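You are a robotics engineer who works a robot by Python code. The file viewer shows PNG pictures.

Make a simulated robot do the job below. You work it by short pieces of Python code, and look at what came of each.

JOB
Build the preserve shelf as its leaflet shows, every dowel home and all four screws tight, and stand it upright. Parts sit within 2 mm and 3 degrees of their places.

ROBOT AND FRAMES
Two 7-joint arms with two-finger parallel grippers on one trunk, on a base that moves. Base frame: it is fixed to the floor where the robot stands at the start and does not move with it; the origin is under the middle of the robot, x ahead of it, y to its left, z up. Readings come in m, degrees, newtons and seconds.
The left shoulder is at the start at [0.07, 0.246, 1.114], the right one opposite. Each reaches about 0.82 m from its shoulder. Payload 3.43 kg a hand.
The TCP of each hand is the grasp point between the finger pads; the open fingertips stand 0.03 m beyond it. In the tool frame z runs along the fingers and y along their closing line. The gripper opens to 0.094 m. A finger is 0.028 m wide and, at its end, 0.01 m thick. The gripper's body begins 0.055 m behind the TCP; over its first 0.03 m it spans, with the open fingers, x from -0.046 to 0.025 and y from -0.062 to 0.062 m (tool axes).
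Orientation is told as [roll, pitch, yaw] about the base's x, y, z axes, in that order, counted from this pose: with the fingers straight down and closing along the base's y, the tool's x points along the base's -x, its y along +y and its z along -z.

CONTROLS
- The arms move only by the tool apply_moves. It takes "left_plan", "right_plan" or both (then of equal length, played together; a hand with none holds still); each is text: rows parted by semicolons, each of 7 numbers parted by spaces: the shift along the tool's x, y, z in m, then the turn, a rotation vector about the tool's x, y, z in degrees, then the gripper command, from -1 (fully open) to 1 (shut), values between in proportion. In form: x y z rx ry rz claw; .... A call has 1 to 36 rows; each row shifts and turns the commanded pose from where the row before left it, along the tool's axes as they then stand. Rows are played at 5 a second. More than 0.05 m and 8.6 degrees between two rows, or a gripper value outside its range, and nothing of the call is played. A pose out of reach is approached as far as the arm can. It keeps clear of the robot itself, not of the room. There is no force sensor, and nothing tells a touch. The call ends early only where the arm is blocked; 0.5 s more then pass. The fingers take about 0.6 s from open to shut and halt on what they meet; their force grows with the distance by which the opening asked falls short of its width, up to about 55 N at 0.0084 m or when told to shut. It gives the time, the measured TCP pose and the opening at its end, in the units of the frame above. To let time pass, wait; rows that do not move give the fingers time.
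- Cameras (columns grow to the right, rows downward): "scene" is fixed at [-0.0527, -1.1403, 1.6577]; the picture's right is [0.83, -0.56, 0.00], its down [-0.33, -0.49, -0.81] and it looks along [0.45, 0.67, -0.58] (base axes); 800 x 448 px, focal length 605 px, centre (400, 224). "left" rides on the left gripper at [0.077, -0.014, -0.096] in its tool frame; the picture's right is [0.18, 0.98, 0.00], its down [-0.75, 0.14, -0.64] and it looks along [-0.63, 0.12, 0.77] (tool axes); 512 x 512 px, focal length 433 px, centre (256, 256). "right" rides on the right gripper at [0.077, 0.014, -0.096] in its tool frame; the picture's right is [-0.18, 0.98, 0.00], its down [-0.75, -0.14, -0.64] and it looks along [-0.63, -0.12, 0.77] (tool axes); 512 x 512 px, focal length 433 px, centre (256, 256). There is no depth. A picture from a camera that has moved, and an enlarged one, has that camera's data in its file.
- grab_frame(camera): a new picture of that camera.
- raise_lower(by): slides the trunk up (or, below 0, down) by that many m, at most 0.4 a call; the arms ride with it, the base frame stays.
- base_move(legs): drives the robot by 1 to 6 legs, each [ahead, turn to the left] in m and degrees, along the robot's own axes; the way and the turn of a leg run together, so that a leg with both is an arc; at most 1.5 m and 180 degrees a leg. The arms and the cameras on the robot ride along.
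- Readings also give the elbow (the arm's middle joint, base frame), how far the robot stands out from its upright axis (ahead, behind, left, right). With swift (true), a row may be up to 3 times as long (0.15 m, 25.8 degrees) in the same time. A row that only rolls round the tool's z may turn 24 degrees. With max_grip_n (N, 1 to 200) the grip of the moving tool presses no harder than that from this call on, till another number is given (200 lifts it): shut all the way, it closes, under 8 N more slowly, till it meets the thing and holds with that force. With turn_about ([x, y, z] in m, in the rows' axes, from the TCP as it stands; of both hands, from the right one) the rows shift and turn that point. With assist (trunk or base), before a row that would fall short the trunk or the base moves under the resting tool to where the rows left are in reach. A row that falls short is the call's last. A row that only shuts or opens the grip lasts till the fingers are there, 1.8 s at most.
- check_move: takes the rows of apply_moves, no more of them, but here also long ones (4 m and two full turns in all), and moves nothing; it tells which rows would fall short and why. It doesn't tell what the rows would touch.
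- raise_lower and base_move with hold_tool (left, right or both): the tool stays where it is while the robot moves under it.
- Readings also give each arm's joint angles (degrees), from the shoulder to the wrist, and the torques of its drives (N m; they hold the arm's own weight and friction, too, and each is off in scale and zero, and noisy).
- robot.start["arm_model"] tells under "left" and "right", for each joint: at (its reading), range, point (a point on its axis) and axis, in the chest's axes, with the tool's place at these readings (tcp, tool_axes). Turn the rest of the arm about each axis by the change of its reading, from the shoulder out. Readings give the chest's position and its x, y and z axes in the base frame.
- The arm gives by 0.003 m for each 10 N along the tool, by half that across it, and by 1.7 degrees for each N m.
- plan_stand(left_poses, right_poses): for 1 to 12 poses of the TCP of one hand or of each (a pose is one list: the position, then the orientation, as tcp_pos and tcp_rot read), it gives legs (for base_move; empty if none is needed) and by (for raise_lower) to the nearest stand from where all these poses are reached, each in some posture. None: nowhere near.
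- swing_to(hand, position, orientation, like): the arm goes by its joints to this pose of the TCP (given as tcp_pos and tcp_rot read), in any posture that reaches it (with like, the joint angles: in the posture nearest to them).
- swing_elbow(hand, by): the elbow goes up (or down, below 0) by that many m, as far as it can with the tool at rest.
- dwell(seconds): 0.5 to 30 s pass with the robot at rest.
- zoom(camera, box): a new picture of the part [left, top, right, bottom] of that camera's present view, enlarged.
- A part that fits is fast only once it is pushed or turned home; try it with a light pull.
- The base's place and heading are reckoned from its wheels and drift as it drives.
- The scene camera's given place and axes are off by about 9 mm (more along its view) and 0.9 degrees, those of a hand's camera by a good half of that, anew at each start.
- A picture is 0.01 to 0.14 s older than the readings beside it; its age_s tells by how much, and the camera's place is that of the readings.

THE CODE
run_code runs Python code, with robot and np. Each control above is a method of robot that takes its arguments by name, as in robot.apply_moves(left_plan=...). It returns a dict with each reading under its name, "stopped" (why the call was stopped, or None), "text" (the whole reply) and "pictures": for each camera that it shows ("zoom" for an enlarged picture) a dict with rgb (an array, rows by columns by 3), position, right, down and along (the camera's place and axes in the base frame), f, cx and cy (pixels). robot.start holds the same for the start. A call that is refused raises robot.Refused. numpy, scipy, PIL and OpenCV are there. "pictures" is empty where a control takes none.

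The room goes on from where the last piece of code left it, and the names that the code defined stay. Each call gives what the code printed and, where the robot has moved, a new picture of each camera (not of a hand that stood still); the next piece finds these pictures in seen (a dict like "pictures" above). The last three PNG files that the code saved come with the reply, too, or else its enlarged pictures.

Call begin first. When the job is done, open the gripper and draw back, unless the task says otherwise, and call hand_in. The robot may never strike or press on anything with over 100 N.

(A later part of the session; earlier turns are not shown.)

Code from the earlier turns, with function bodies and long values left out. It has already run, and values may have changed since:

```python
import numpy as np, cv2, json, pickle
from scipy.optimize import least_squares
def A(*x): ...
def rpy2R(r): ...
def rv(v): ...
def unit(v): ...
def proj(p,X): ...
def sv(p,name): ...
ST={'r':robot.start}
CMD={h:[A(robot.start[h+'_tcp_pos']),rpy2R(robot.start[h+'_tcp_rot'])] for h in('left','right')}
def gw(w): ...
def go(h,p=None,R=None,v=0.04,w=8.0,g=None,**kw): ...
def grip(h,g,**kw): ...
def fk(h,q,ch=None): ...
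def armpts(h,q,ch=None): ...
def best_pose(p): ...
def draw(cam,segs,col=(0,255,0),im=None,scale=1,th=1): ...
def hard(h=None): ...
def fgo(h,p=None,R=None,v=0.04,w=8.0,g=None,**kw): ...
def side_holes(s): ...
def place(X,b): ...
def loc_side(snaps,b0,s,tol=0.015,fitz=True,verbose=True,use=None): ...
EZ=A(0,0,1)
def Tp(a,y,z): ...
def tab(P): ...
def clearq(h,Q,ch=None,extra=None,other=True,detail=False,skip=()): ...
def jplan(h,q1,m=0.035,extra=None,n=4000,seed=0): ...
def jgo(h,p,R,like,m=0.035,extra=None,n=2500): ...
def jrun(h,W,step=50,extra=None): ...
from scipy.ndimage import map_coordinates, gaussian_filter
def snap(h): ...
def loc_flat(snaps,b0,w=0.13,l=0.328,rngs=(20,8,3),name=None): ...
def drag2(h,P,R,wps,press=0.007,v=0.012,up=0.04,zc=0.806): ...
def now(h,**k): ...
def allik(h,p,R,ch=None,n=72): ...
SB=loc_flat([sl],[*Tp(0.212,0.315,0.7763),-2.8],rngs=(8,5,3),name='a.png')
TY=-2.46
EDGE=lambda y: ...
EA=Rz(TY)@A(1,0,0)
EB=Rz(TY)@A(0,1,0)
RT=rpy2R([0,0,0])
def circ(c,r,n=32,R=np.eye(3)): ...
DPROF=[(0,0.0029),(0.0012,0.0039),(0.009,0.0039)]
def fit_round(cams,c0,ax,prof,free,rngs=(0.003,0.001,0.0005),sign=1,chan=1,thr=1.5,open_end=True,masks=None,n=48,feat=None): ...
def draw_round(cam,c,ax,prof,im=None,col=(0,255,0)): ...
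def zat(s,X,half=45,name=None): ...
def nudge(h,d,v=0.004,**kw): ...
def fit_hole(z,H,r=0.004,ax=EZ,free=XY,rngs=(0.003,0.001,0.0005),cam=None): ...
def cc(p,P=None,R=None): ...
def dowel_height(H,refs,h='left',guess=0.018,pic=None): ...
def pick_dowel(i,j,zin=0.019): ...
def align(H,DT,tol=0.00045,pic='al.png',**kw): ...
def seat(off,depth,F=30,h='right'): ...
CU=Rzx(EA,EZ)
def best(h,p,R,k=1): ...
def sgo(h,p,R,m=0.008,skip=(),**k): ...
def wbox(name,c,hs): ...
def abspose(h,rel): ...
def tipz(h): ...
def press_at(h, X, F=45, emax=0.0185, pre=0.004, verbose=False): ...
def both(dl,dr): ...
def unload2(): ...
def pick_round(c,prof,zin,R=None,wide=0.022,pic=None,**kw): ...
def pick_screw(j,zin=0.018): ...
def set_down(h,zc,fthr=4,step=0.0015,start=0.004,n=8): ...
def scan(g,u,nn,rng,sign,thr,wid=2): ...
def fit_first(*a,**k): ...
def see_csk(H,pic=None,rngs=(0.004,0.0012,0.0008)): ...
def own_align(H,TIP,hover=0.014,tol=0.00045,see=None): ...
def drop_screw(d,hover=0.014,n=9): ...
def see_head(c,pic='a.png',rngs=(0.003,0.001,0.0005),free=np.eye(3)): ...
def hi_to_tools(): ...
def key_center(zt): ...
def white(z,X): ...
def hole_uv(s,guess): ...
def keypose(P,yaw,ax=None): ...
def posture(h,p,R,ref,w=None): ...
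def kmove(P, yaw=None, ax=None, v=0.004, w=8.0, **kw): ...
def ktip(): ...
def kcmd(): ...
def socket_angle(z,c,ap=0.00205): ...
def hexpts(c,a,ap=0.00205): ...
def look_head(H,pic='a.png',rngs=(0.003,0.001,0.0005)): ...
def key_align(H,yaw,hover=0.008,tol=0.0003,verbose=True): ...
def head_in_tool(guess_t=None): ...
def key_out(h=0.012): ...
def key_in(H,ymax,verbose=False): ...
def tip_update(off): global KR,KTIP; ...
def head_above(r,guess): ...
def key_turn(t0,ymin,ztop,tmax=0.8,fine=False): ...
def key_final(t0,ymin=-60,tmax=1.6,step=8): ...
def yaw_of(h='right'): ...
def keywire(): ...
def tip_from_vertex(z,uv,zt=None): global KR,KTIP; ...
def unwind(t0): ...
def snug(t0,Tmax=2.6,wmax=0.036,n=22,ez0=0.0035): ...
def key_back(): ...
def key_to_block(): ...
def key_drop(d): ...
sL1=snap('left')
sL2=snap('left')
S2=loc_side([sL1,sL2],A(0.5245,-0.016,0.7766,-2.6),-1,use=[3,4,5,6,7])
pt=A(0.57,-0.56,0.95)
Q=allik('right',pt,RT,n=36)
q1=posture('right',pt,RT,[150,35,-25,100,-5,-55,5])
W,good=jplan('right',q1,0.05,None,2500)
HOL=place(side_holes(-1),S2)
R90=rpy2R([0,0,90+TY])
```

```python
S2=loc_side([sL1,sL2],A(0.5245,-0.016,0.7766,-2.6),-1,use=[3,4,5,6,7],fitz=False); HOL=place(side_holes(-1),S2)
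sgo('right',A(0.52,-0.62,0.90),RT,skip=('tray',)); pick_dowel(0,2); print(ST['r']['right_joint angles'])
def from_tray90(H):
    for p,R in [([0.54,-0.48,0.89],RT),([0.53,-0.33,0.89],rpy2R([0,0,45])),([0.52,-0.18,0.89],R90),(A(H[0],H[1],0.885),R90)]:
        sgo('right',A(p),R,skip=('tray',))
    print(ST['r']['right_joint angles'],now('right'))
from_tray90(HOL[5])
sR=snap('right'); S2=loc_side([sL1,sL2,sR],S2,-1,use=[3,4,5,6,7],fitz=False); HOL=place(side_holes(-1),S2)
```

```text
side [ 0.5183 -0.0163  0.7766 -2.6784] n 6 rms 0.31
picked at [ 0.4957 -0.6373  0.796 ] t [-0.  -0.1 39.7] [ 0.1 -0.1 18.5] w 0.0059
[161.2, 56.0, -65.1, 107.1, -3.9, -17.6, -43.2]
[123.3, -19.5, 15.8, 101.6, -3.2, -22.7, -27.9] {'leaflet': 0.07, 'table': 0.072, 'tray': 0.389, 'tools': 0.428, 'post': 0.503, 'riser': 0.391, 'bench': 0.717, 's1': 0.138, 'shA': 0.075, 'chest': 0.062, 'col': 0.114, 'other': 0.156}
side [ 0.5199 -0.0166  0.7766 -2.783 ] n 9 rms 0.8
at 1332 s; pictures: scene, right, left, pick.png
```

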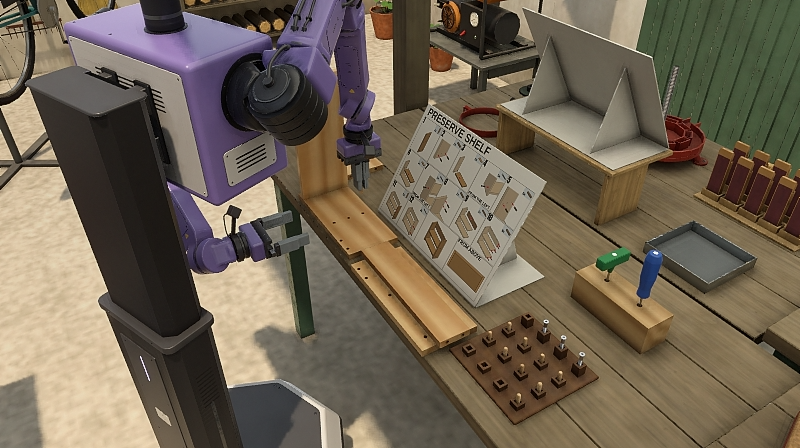

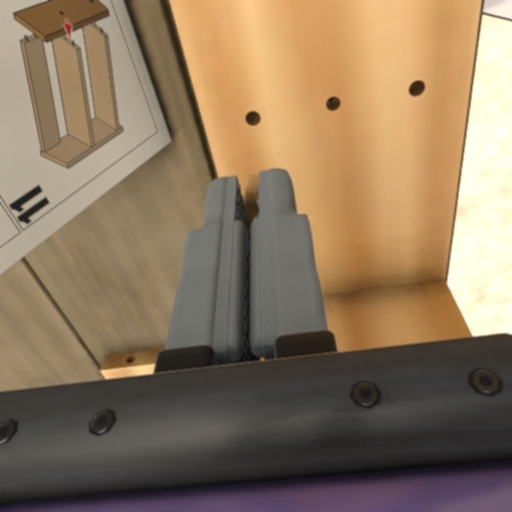

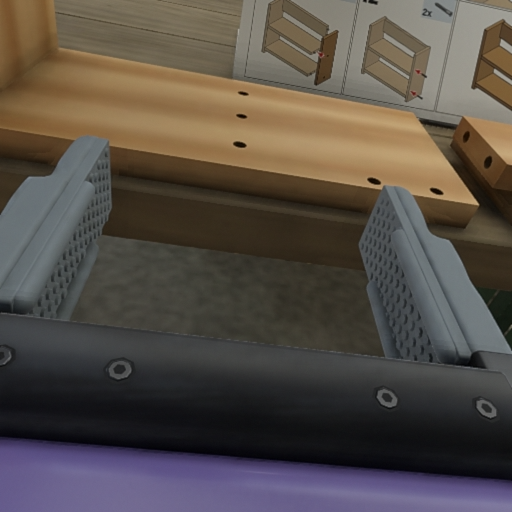

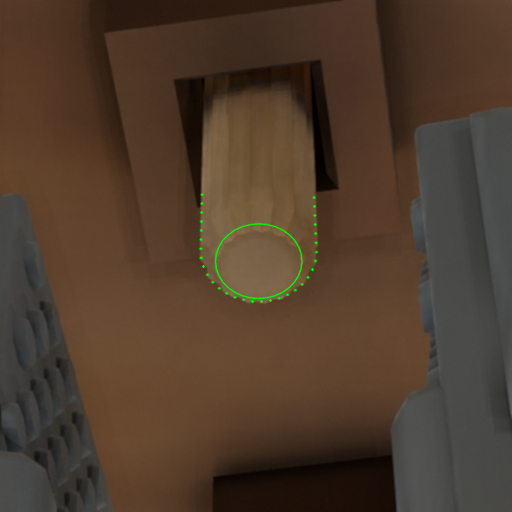

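```python
S2=loc_side([sR],S2,-1,use=[3,4,5,6,7],fitz=False); HOL=place(side_holes(-1),S2)
def dowel_off(H,DT,pic=None,prof=DPROF,r=0.004,rngs=(0.003,0.001,0.0005),sign=0):
    sl=snap('left'); sr=snap('right'); P,R=best_pose(sr); tip=P+R@DT
    zl=zat(sl,(H+tip)/2,43); zr_=zat(sr,H,43)
    HR,n1,m1=fit_hole(zr_,H,r,rngs=rngs)
    v=unit((H-cc(zl)['position'])*[1,1,0]); u=np.cross(v,EZ); HL,n2,m2=fit_hole(zl,HR,r,free=[u,EZ],rngs=(0.002,0.001,0.0005))
    tipL=tip+(HL-HR); ax=DAX(R)
    DL,n3,m3=fit_round([cc(zl)],tipL,ax,prof,[u,EZ],sign=sign,chan=0,rngs=(0.0025,0.001,0.0005))
    off=HL-DL; T=R.T@(DL-(HL-HR)-P)
    print(' off',(off*1000).round(2),'HR-HL',((HR-HL)*1000).round(1),'tip',(T*1000).round(1),(n1,m1,n2,m2,n3,m3))
    if pic:
        dh=lambda z,Hc,im:draw(cc(z),[circ(Hc,r)],im=im)
        sv(np.concatenate([dh(zl,HL,draw_round(cc(zl),DL,ax,prof)),dh(zr_,HR,draw_round(cc(zr_),tip,ax,prof))],1),pic)
    if max(m1,m2,m3)>0.25 or min(n1,n2)<18 or n3<14 or np.linalg.norm(HR-HL)>0.004: raise RuntimeError('poor fit')
    return off,T
DAX=lambda R:R[:,2]
fgo('right',HOL[5]+[0,0,0.061],R90,v=0.012); print(now('right'))
off,DT=align(HOL[5],A(0,-0.0006,0.0485))
```

```text
side [ 0.5203 -0.0168  0.7766 -2.8098] n 3 rms 0.1
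{'leaflet': 0.044, 'table': 0.025, 'tray': 0.373, 'tools': 0.426, 'post': 0.501, 'riser': 0.389, 'bench': 0.711, 's1': 0.123, 'shA': 0.074, 'chest': 0.066, 'col': 0.125, 'other': 0.13}
 off [ -2.05  -0.46 -13.84] HR-HL [-0.  -0.6  0.6] tip [ 0.2 -0.6 47.2] (48, 0.08, 48, 0.07, 36, 0.05)
 off [ 0.13  0.   -7.4 ] HR-HL [-0.  -0.4  0.5] tip [-0.1 -0.6 47.6] (30, 0.02, 48, 0.06, 35, 0.03)
at 1334 s; pictures: scene, right, al.png
```

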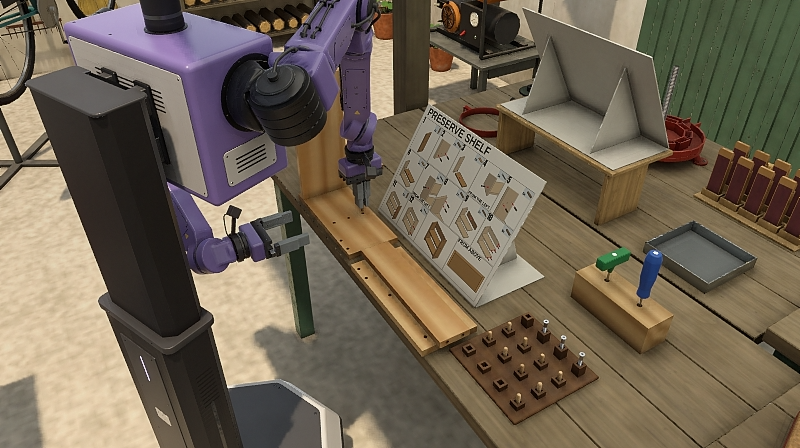

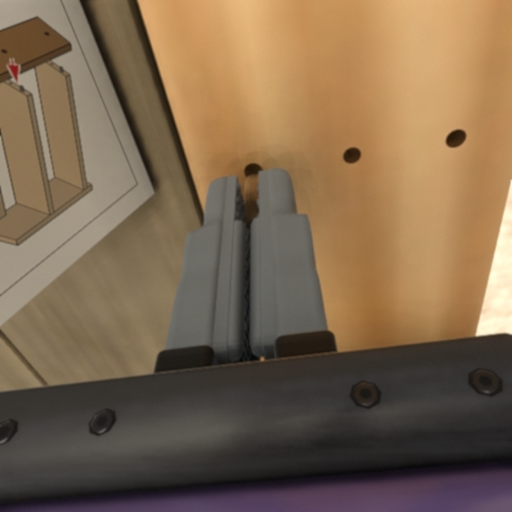

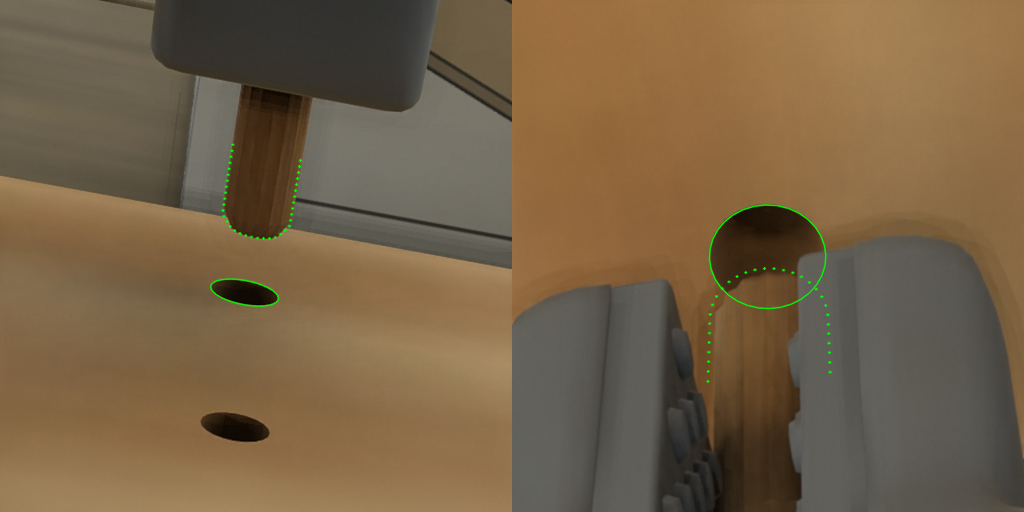

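```python
seat(off,0.0125)
h=dowel_height(HOL[5],[HOL[3],HOL[4],HOL[6],HOL[7]],pic='a.png')
```

```text
entry depth 3.8 [ 2.  -0.3  1.1]
 depth 14.6 [ 0.8 -3.1 26.2] [ 1.7  1.6 11.2]
dowel top mm [ 0.02  0.31 18.99] 32 0.05
at 1346 s; pictures: scene, right, left, a.png
```

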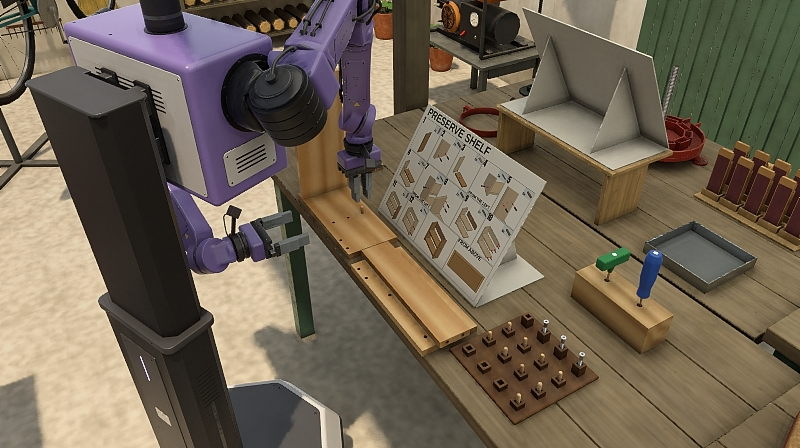

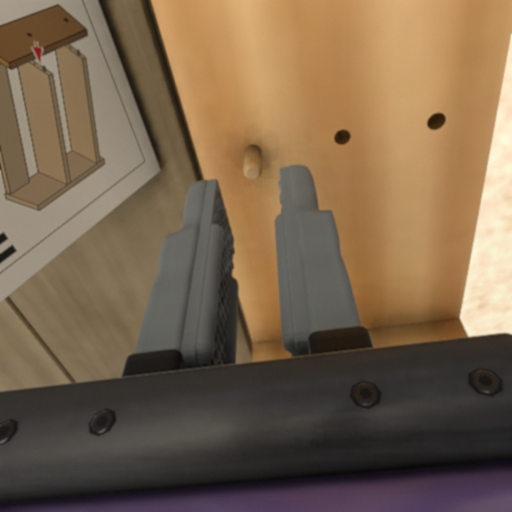

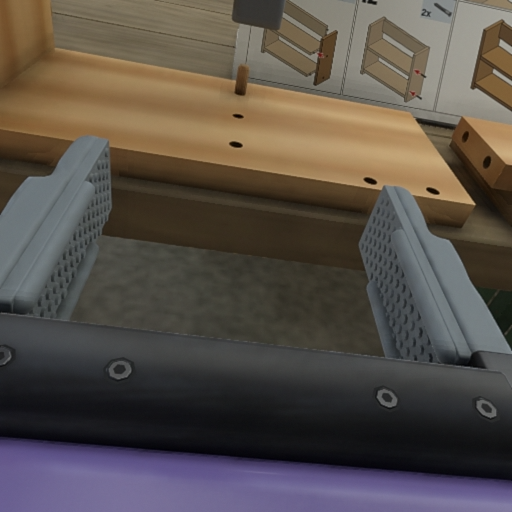

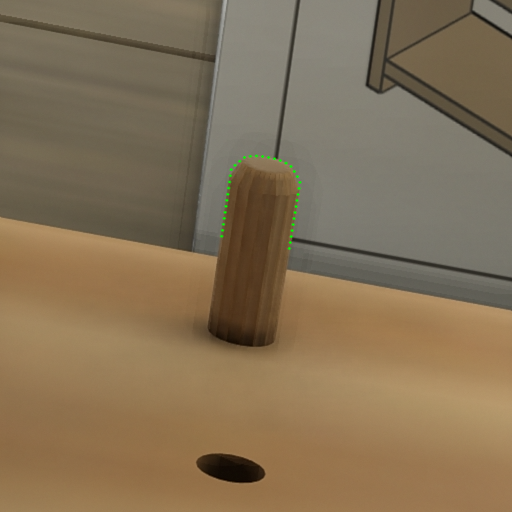

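```python
def tap_home(H,hgt,F=40,side=1):
    R=CMD['right'][1]; X=H+[0,0,hgt]-R[:,1]*(side*0.0052-0.0005); grip('right',1)
    go('right',[X[0],X[1],CMD['right'][0][2]],None,v=0.004); press_at('right',X,F); nudge('right',[0,0,0.025],v=0.01)
tap_home(HOL[5],0.019)
h=dowel_height(HOL[5],[HOL[3],HOL[4],HOL[6],HOL[7]],pic='a.png')
def to_tray90():
    p=CMD['right'][0]
    for p,R in [([p[0],p[1],max(p[2],0.885)],CMD['right'][1]),([0.52,-0.18,0.89],R90),([0.53,-0.33,0.89],rpy2R([0,0,45])),([0.54,-0.48,0.89],RT)]:
        sgo('right',A(p),R,skip=('tray',))
    print(ST['r']['right_joint angles'])
to_tray90(); sgo('right',A(0.50,-0.66,0.89),RT,skip=('tray',)); pick_dowel(0,3); from_tray90(HOL[3])
fgo('right',HOL[3]+[0,0,0.061],R90,v=0.012); print(now('right'))
off,DT=align(HOL[3],A(0,-0.0006,0.0480))
```

```text
press (41.1, np.float64(0.8)) f [-3.  -3.5 41.1] e [ 0.5  2.2 18.8]
dowel top mm [ 0.02  0.24 19.  ] 33 0.05
[142.2, 38.6, -37.0, 123.9, -16.6, -5.1, -11.9]
picked at [ 0.4936 -0.685   0.796 ] t [-0.9 -0.7 39.8] [-0.7 -0.8 18.2] w 0.0059
[119.7, -8.6, 31.4, 111.7, -60.2, -29.2, 29.5] {'leaflet': 0.138, 'table': 0.072, 'tray': 0.392, 'tools': 0.476, 'post': 0.553, 'riser': 0.466, 'bench': 0.701, 's1': 0.14, 'shA': 0.072, 'chest': 0.084, 'col': 0.136, 'other': 0.09}
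{'leaflet': 0.114, 'table': 0.026, 'tray': 0.374, 'tools': 0.473, 'post': 0.554, 'riser': 0.456, 'bench': 0.703, 's1': 0.124, 'shA': 0.073, 'chest': 0.078, 'col': 0.136, 'other': 0.072}
 off [ -1.97   0.36 -13.96] HR-HL [-0.  -0.2  0.5] tip [ 0.  -0.6 47.7] (48, 0.07, 48, 0.05, 34, 0.07)
 off [-0.3   0.5  -7.18] HR-HL [-0.  -0.2  0.9] tip [ 0.3 -0.6 47. ] (28, 0.02, 48, 0.05, 35, 0.09)
 off [ 0.08  0.05 -7.12] HR-HL [0.  0.1 0.8] tip [ 0.2 -0.6 47.3] (29, 0.03, 48, 0.05, 35, 0.09)
at 1381 s; pictures: scene, right, a.png, pick.png, al.png
```

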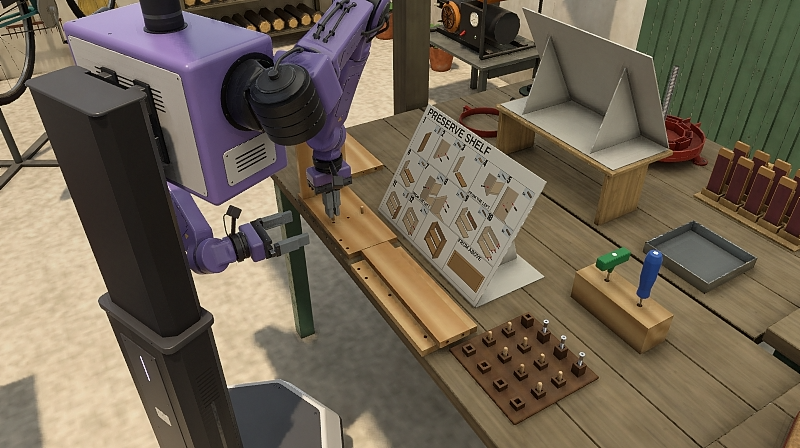

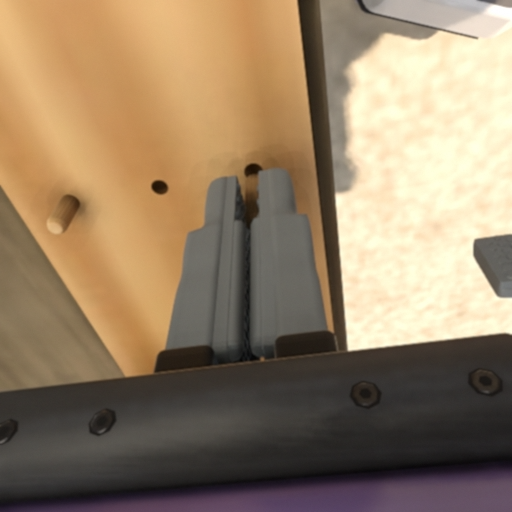

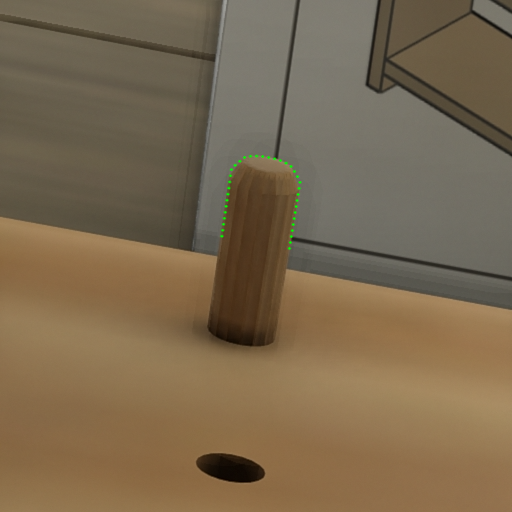

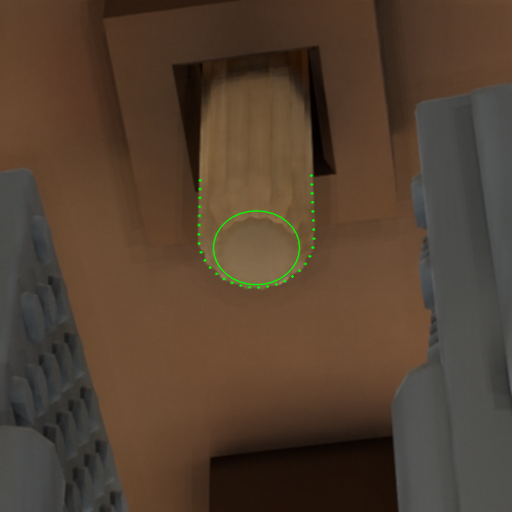

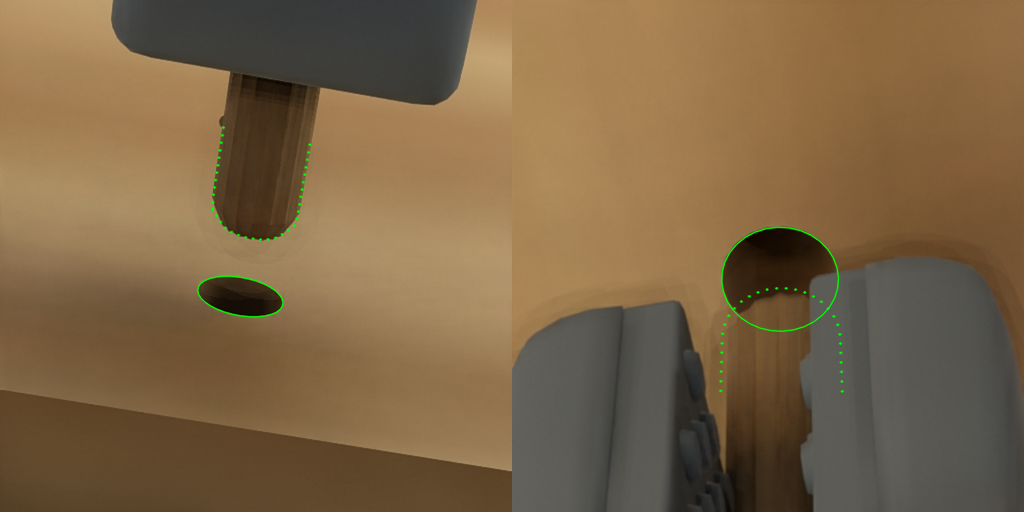

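```python
seat(off,0.0135)
h=dowel_height(HOL[3],[HOL[4],HOL[6],HOL[7]],pic='a.png')
if h>0.0193:
    tap_home(HOL[3],h); h=dowel_height(HOL[3],[HOL[4],HOL[6],HOL[7]],pic='a.png')
```

```text
entry depth 3.7 [ 0.4 -2.8  3.4]
STOPPED: stopped in row 4 (right hand): the arm was blocked; the commanded pose is now the measured one
['stopped in row 4 (right hand): the arm was blocked; the commanded pose is now the measured one']
left [ 0.3618 -0.0289  0.7997] [-106.1, 89.7, 71.4] w 0.0935 q [16.5, 26.2, 70.1, 89.7, 123.7, -98.7, -29.6] tq [2.31, -0.5, 2.96, 5.41, -0.74, -0.83, -0.03]
right [ 0.4777 -0.0334  0.8069] [0.0, 0.1, 87.4] w 0.0059 q [104.7, -11.0, 26.9, 102.0, -74.3, -27.3, 38.1] tq [13.85, 2.1, 3.1, -2.96, -0.18, 0.11, 0.07]
Traceback (most recent call last):
  File "code182", line 1, in <module>
    seat(off,0.0135)
    ~~~~^^^^^^^^^^^^
RuntimeError: move fell short or is off
at 1389 s; pictures: scene, right
```

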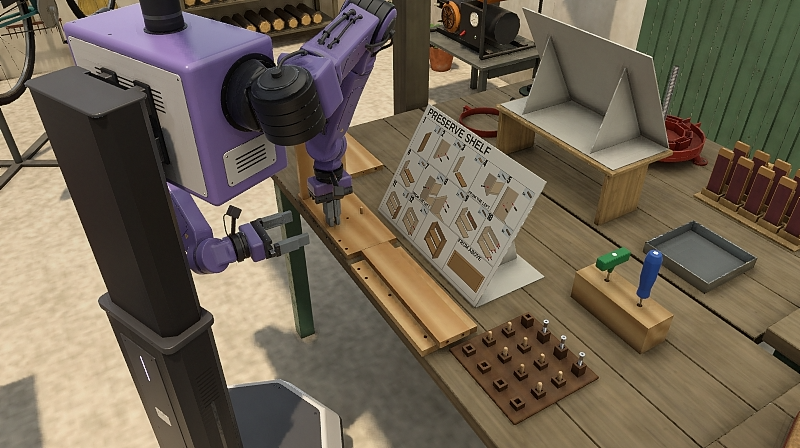

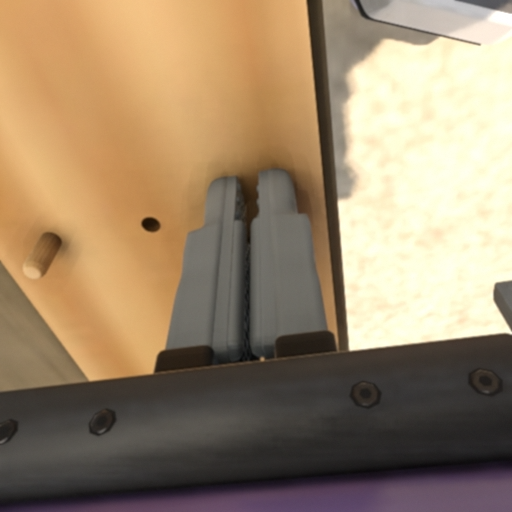

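```python
hard('right'); grip('right',gw(0.02)); nudge('right',[0,0,0.048],v=0.01)
h=dowel_height(HOL[3],[HOL[4],HOL[6],HOL[7]],pic='a.png')
```

```text
no anchor
dowel top mm [ 0.05  0.63 18.22] 35 0.11
at 1391 s; pictures: scene, right, a.png
```

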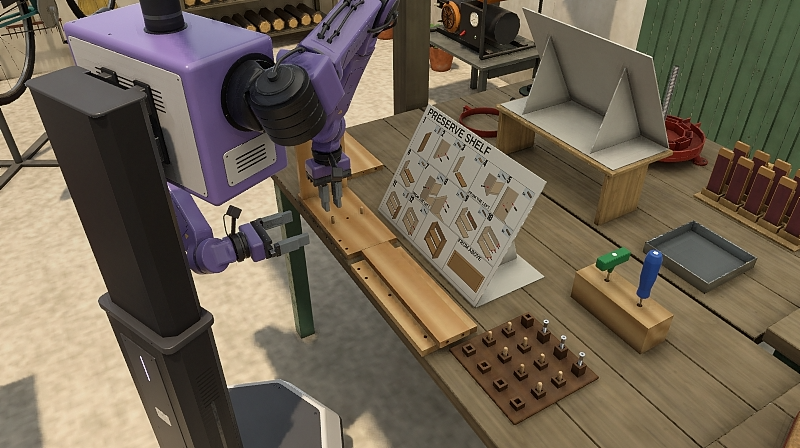

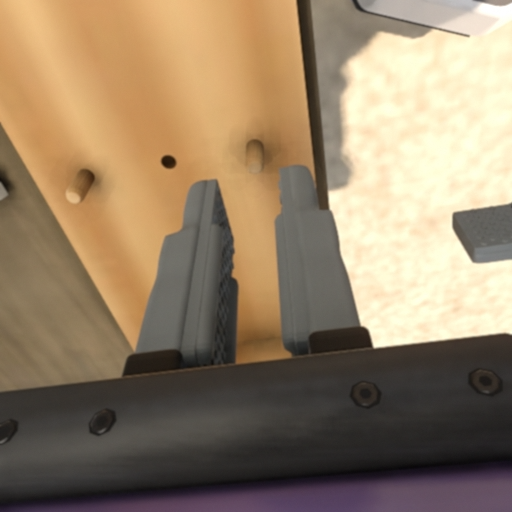

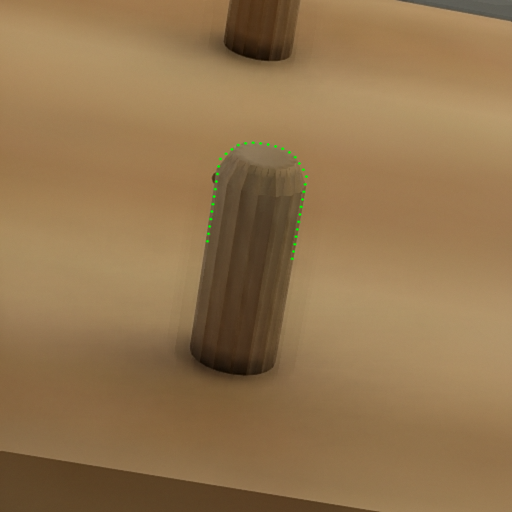

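```python
def dowel_h2(H,h='left',guess=0.0187,pic='a.png',s=None):
    s=s or snap(h); z=zat(s,H+[0,0,guess/2],43); cam=cc(z); v=unit((H-cam['position'])*[1,1,0]); u=np.cross(v,EZ)
    c,n,m=fit_round([cam],H+[0,0,guess],EZ,DPROF,[u,EZ],sign=0,chan=0)
    g=gaussian_filter(z['rgb'][...,0].astype(float),1.0); hh=c[2]-H[2]; px=cam['f']/np.linalg.norm(c-cam['position'])
    for rng in (0.003,0.0008):
        pts=[]
        for a in np.radians(np.linspace(-55,55,13)):
            e=-v*np.cos(a)+u*np.sin(a); X=c-EZ*hh+e*0.004; p=proj(cam,X); nn=unit(proj(cam,X+EZ*1e-4)-p); q=scan(g,p,nn,rng*px,-1,2.0)
            if q is not None: pts.append((e,q,nn))
        hh=least_squares(lambda x:[(proj(cam,c-EZ*x[0]*1e-3+e*0.004)-q)@nn for e,q,nn in pts],[hh*1e3],loss='cauchy').x[0]*1e-3
    if pic: sv(draw(cam,[circ(c-EZ*hh,0.004)],im=draw_round(cam,c,EZ,DPROF)),pic)
    print('dowel proud %.2f'%(hh*1000),n,m,len(pts)); return hh
dowel_h2(HOL[5],pic='b.png'); h=dowel_h2(HOL[3]); tap_home(HOL[3],h); h=dowel_h2(HOL[3])
```

```text
dowel proud 18.21 35 0.12 13
dowel proud 19.12 35 0.12 13
 press (42.7, np.float64(-0.7)) f [ 0.6 -6.9 42.7] e [-0.9  1.2 13.1]
dowel proud 19.14 35 0.14 13
at 1400 s; pictures: scene, right, b.png, a.png
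```

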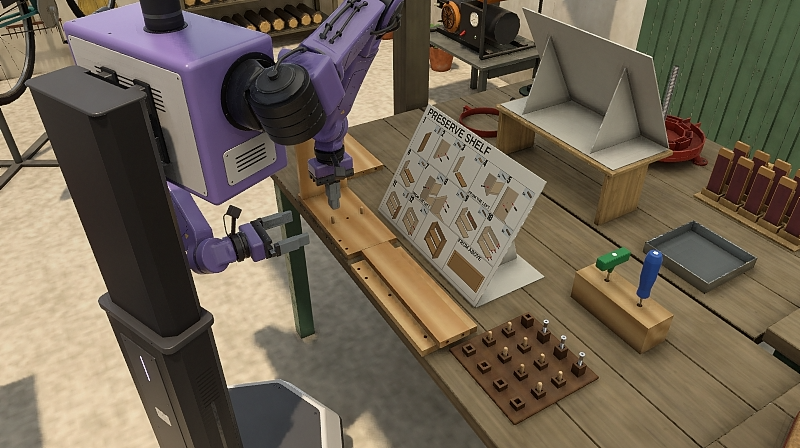

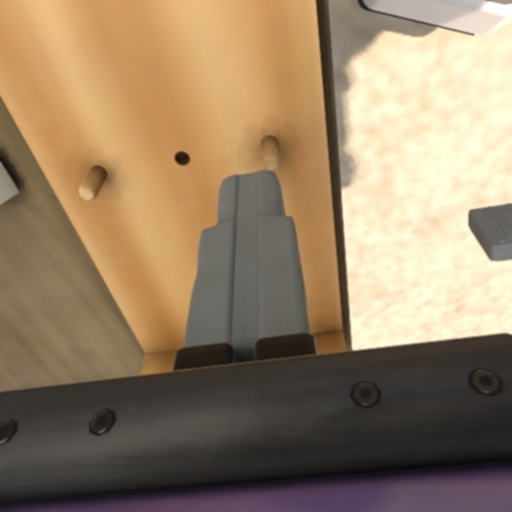

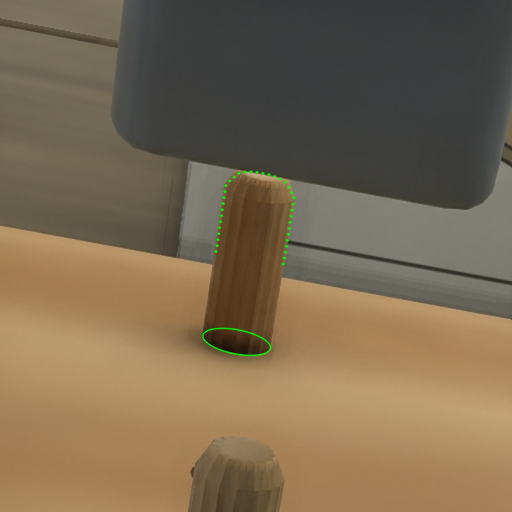

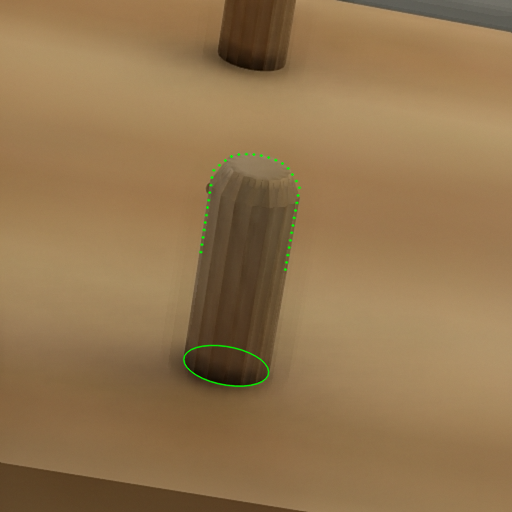

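```python
sgo('right',A(0.50,-0.04,0.90),R90); sgo('right',A(0.52,-0.20,0.92),R90); sgo('right',A(0.53,-0.33,0.93),rpy2R([0,0,30]))
sgo('left',A(0.39,0.0,0.85),CU,v=0.02); sgo('left',A(0.40,0.30,0.88),CU); print(ST['r']['left_joint angles'])
print(SB)
for yaw in (0,180,-90,90):
    R=rpy2R([0,0,yaw+TY]); print(yaw)
    for p in (Tp(0.213,0.31,0.80),Tp(0.045,0.316,0.80)): best('left',p,R)
```

```text
[43.2, 74.0, 66.9, 105.3, 105.4, -76.0, -2.2]
[ 0.6775  0.3074  0.7763 -2.8515]
0
none
    s- w- [ 89.  38.  44.  82. -69. -51.  32.] 60
    s- w+ [ 31.  40. 132.  82.  20.  97. 157.] 15
180
none
    s- w- [  53.   47.   98.   82.  -90.  -80. -143.] 29
    s- w+ [89. 38. 44. 82. 84. 51.  5.] 60
-90
none
    s- w- [ 63.  47.  83.  82. -85. -73. -53.] 62
    s- w+ [63. 47. 83. 82. 54. 73. 86.] 62
90
none
    s- w- [102.  13.   9.  82. -23. -27.  91.] 34
    s- w+ [ 99.  23.  21.  82. 116.  34. -90.] 34
at 1408 s; pictures: scene, right, left
```

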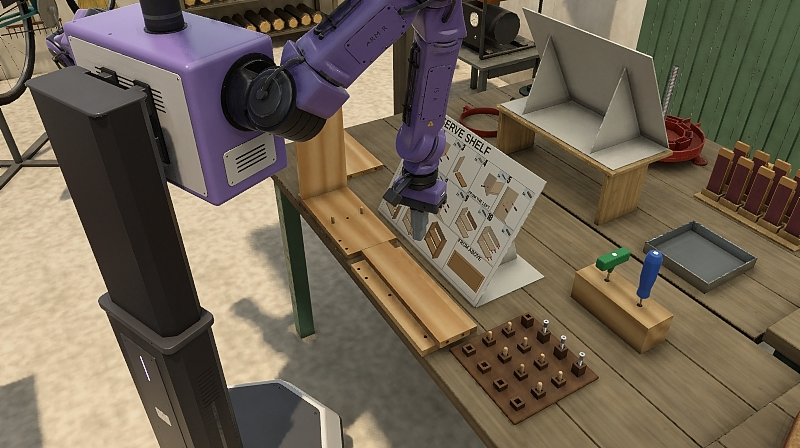

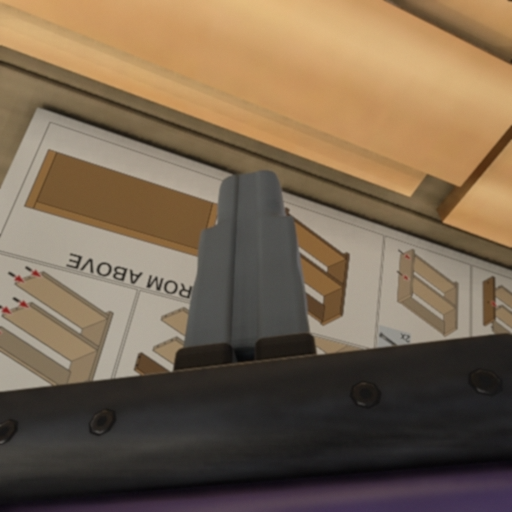

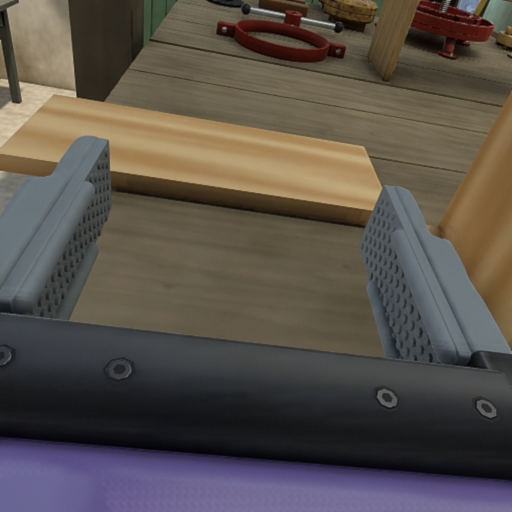

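```python
def CUp(p): return rv(EB*p)@CU
print(CUp(60)[:,2],EB)
def hookpose(a,y,p,z=0.7665):
    # the fingers' lower side meets the top far edge (z 0.7765) of a board whose far edge is at depth a
    R=CUp(p); e=Tp(a,y,0.7765); s=(0.7765-z)/np.sin(np.radians(p)); c=e+R[:,2]*s; return c-R@A(-0.014,0,0.0295),R
for p in (55,60,65,70):
    print(p)
    for a in (0.295,0.083): best('left',*hookpose(a,0.31,p))
sgo('left',A(0.50,0.31,0.93),CUp(25)); s1=snap('left'); sgo('left',A(0.60,0.31,0.95),CUp(50)); s2=snap('left'); print(ST['r']['left_joint angles'],now('left'))
SB=loc_flat([s1,s2],SB,name='a.png'); print(tab(SB[:3]))
```

```text
[ 0.4995 -0.0215 -0.866 ] [0.0429 0.9991 0.    ]
55
none
    s- w- [  48.   56.   94.   91. -131.  -33. -136.] 33
    s- w+ [54. 56. 85. 91. 32. 31. 33.] 53
60
none
    s- w- [  67.   53.   70.   90. -123.  -32. -130.] 41
    s- w+ [55. 54. 87. 90. 39. 37. 23.] 54
65
none
    s- w- [  89.   41.   40.   88. -114.  -22. -122.] 50
    s- w+ [56. 52. 89. 88. 44. 44. 15.] 56
70
none
    s- w- [ 100.   21.   15.   85.  -89.   -6. -131.] 41
    s- w+ [91. 37. 37. 85. 71. 24. 33.] 57
[122.7, 25.8, 11.9, 101.2, 163.1, -11.5, -21.8] {'leaflet': 0.248, 'table': 0.142, 'tray': 0.766, 'tools': 0.792, 'post': 0.314, 'riser': 0.417, 'bench': 1.177, 's1': 0.44, 'shA': 0.121, 'chest': 0.16, 'col': 0.205, 'other': 0.487}
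flat [ 0.6721  0.3086  0.7763 -2.4982] n [25 40 12 23] med 0.3
[0.2108 0.3179 0.7763]
at 1411 s; pictures: scene, left, a.png
```

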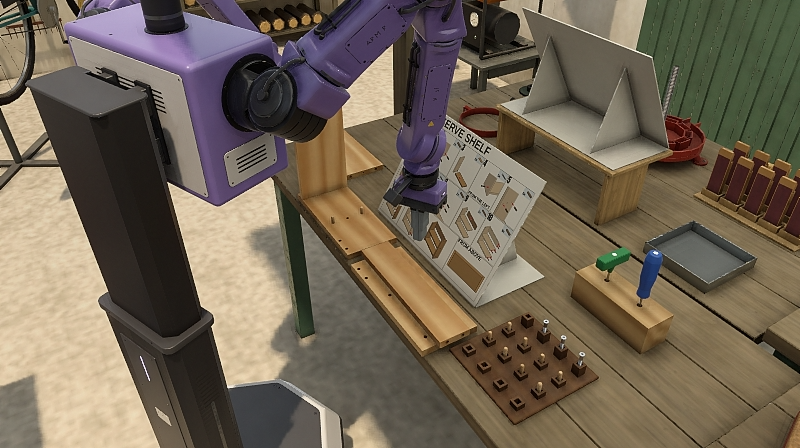

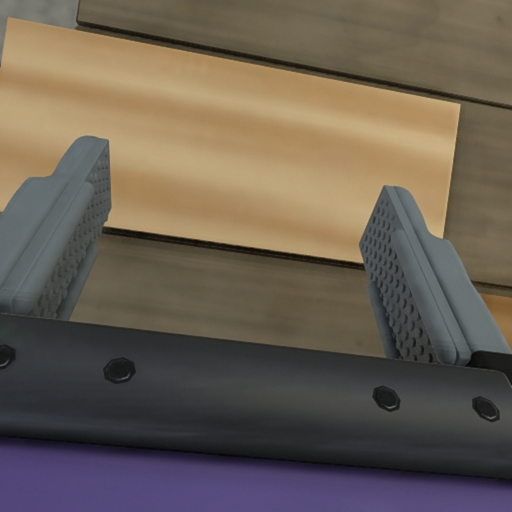

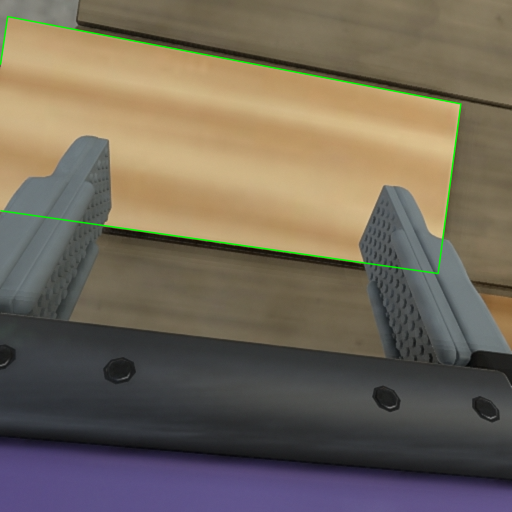

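```python
R0T=rpy2R([0,0,TY])
def Tab(a,b,z): return A(EDGE(0),0,z)+EA*a+EB*b
pt=Tab(0.12,0.318,0.89); q1=posture('left',pt,R0T,[105,30,20,80,-40,-50,40]); print(q1.round())
print([ (a,len(allik('left',Tab(a,0.318,0.799),R0T))) for a in (0.16,0.17,0.18,0.19)])
jgo('left',pt,R0T,q1,m=0.05)
```

```text
[103.  24.  32.  73. -40. -55.  20.]
[(0.16, 107), (0.17, 109), (0.18, 110), (0.19, 0)]
goal [103.  24.  32.  73. -40. -55.  20.] 0.0002 {'leaflet': 0.249, 'table': 0.077, 'tray': 0.759, 'tools': 0.791, 'post': 0.313, 'riser': 0.416, 'bench': 1.164, 's1': 0.426, 'shA': 0.122, 'chest': 0.156, 'col': 0.212, 'other': 0.492}
plan clear 0.075 want 0.05 tcp box [0.58 0.3  0.89] [0.6  0.31 0.95]
left q [104.1, 23.9, 31.5, 73.5, -39.0, -55.1, 19.7]
at 1421 s; pictures: scene, left
```

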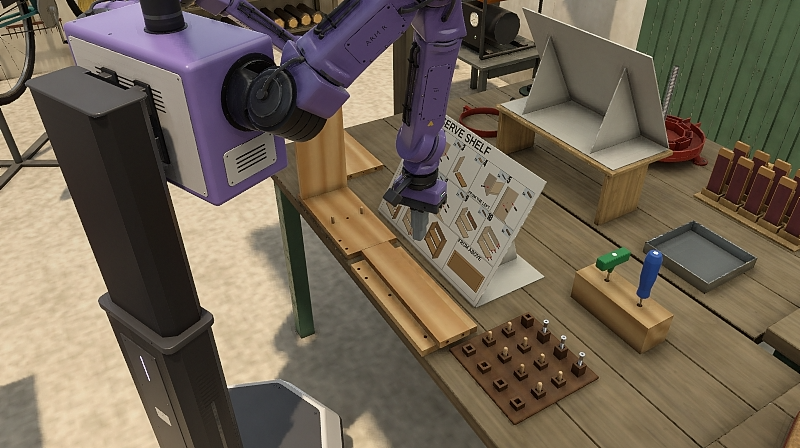

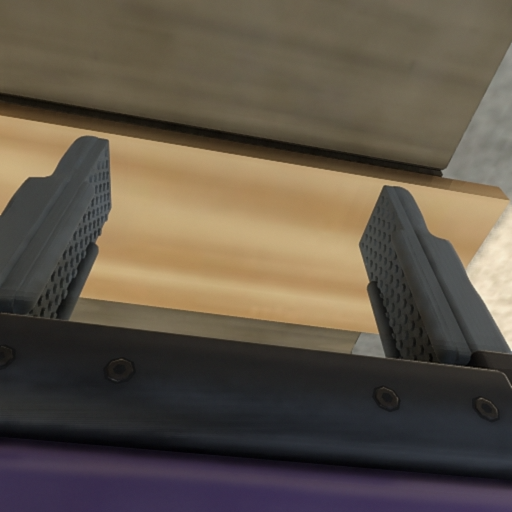

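```python
e=Tab(0.052,0.318,0)
drag2('left',Tab(0.162,0.318,0),R0T,[[e[0],e[1],0]],press=0.008)
fgo('left',Tab(0.14,0.318,0.93),R0T); s1=snap('left')
SB=loc_flat([s1],np.r_[Tab(0.101,0.318,0.7763),-2.5],rngs=(30,10,3),name='a.png'); print(tab(SB[:3]))
```

```text
press [-0.6  0.7 12. ] [-0.5338 -0.4482  8.2197]
 drag [ 4.0515 -1.6467  7.9198] [98.2, 24.8, 24.0, 79.5, -48.2, -37.2, 18.9]
flat [ 0.5702  0.311   0.7763 -3.6027] n [ 0 19  6  0] med 0.03
[0.1088 0.3159 0.7763]
at 1430 s; pictures: scene, left, a.png
```

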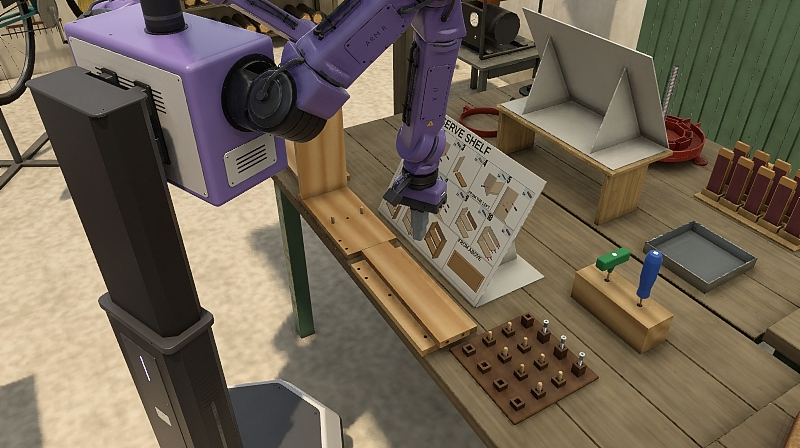

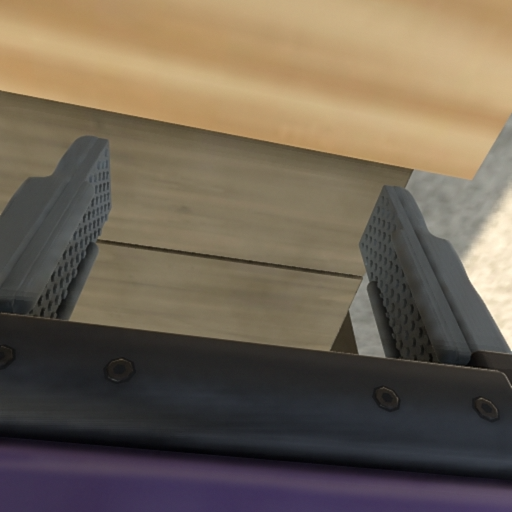

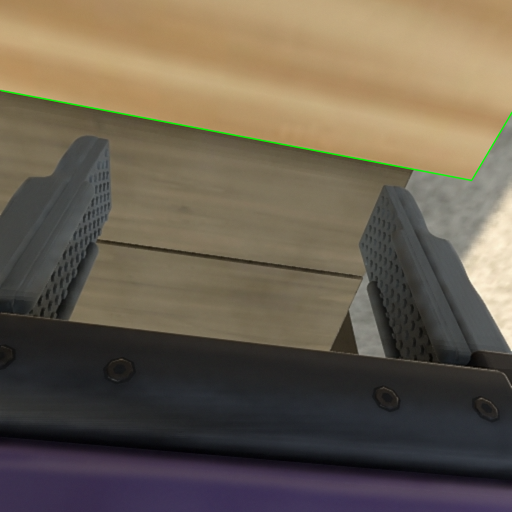

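```python
e=Tab(0.139-0.0908-0.003,0.319,0)
drag2('left',Tab(0.139,0.316,0),R0T,[[e[0],e[1],1.2]],press=0.007)
fgo('left',Tab(0.0,0.318,0.92),R0T); s1=snap('left'); fgo('left',Tab(-0.05,0.30,0.96),R0T); s2=snap('left')
SB=loc_flat([s1,s2],np.r_[Tab(0.018,0.318,0.7763),-2.5],rngs=(30,10,3),name='a.png'); print(tab(SB[:3]))
```

```text
press [-8.1 -1.8 14.6] [-0.7191 -0.8961  6.7029]
 drag [ 4.9523 -0.39    6.6708] [99.6, 24.3, 21.7, 81.1, -46.8, -35.8, 19.0]
flat [ 0.4876  0.3169  0.7763 -3.0244] n [10 24 18 29] med 0.11
[0.026  0.3183 0.7763]
at 1439 s; pictures: scene, left, a.png
```

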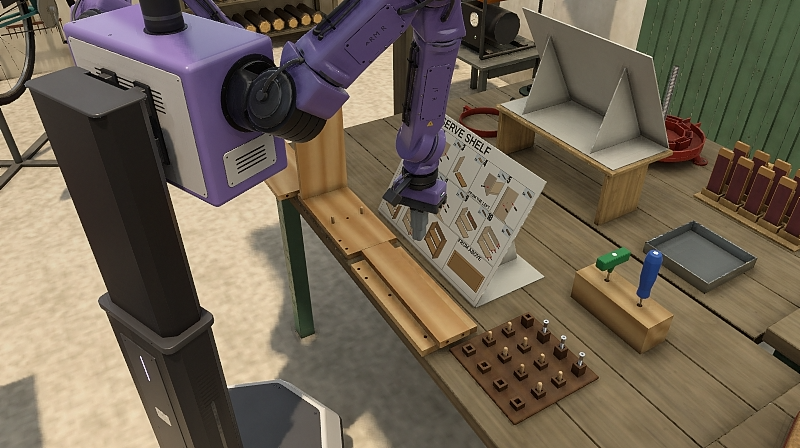

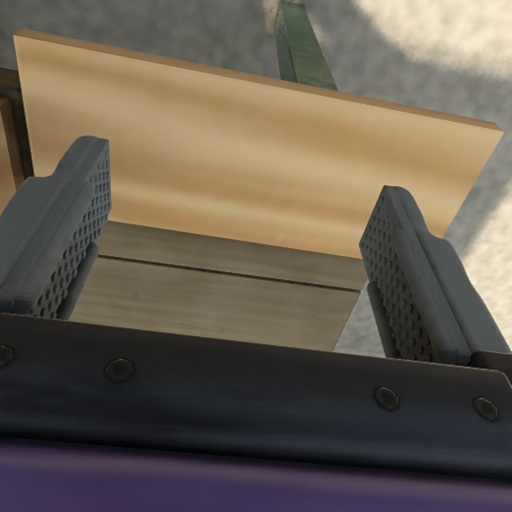

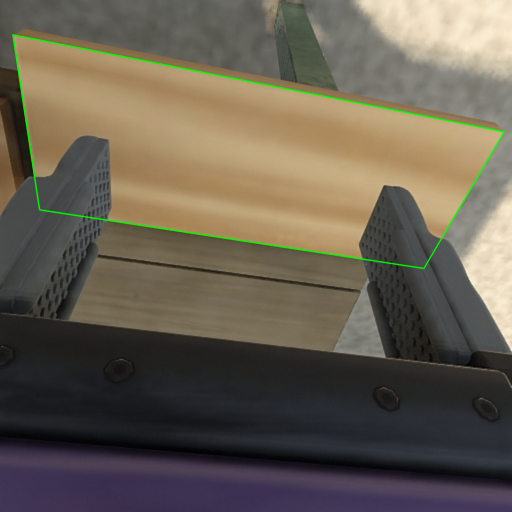

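```python
e=Tab(0.056-0.008-0.007,0.318,0)
drag2('left',Tab(0.056,0.318,0),R0T,[[e[0],e[1],0.8]],press=0.007,v=0.004)
fgo('left',Tab(0.0,0.318,0.92),R0T); s1=snap('left'); fgo('left',Tab(-0.05,0.30,0.96),R0T); s2=snap('left')
SB=loc_flat([s1,s2],np.r_[Tab(0.018,0.318,0.7763),-2.5],rngs=(30,10,3),name='a.png'); print(tab(SB[:3]))
```

```text
press [-1.3  0.5 11.7] [1.0747 0.3604 7.6165]
 drag [ 5.6985 -1.1104  7.6914] [100.1, 25.1, 21.8, 82.5, -48.9, -35.1, 19.5]
flat [ 0.4853  0.3167  0.7763 -3.1572] n [10 24 18 27] med 0.73
[0.0238 0.318  0.7763]
at 1449 s; pictures: scene, a.png
```

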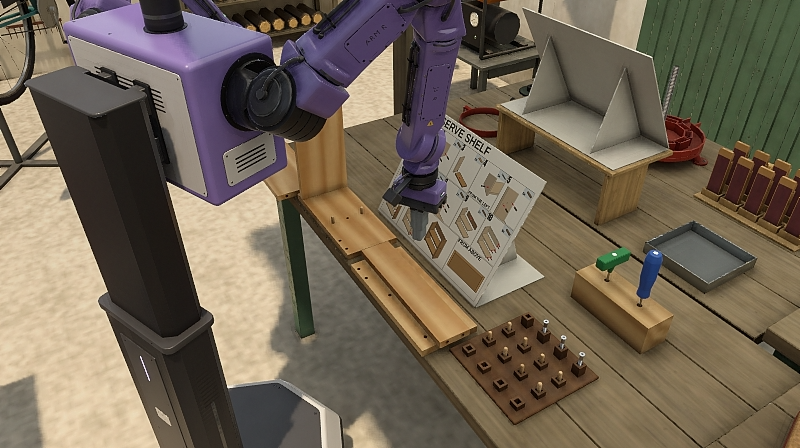

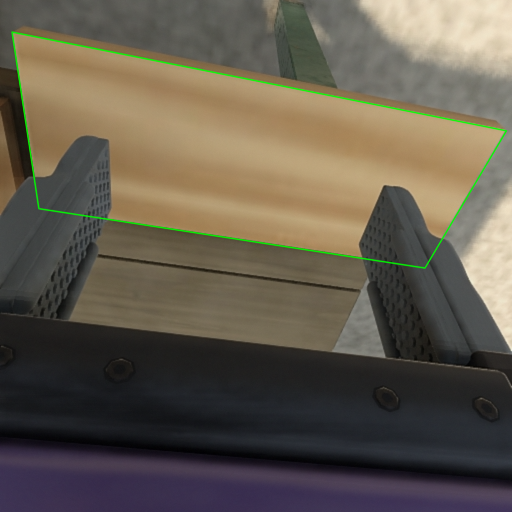

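```python
e=Tab(0.06-0.021,0.318,0)
drag2('left',Tab(0.06,0.318,0),R0T,[[e[0],e[1],0.8]],press=0.007,v=0.006)
fgo('left',Tab(0.0,0.318,0.92),R0T); s1=snap('left'); fgo('left',Tab(-0.05,0.30,0.96),R0T); s2=snap('left')
SB=loc_flat([s1,s2],np.r_[Tab(0.018,0.318,0.7763),-2.5],rngs=(30,10,3),name='a.png'); print(tab(SB[:3]))
```

```text
press [-2.6  1.6 11.1] [-0.5917 -0.7794  7.6948]
 drag [ 4.0282 -1.1326  6.6334] [100.4, 25.6, 21.9, 83.4, -50.0, -35.1, 20.3]
flat [ 0.4816  0.3161  0.7763 -2.5057] n [11 24 20 27] med 0.2
[0.0201 0.3173 0.7763]
at 1458 s; pictures: scene, a.png
```

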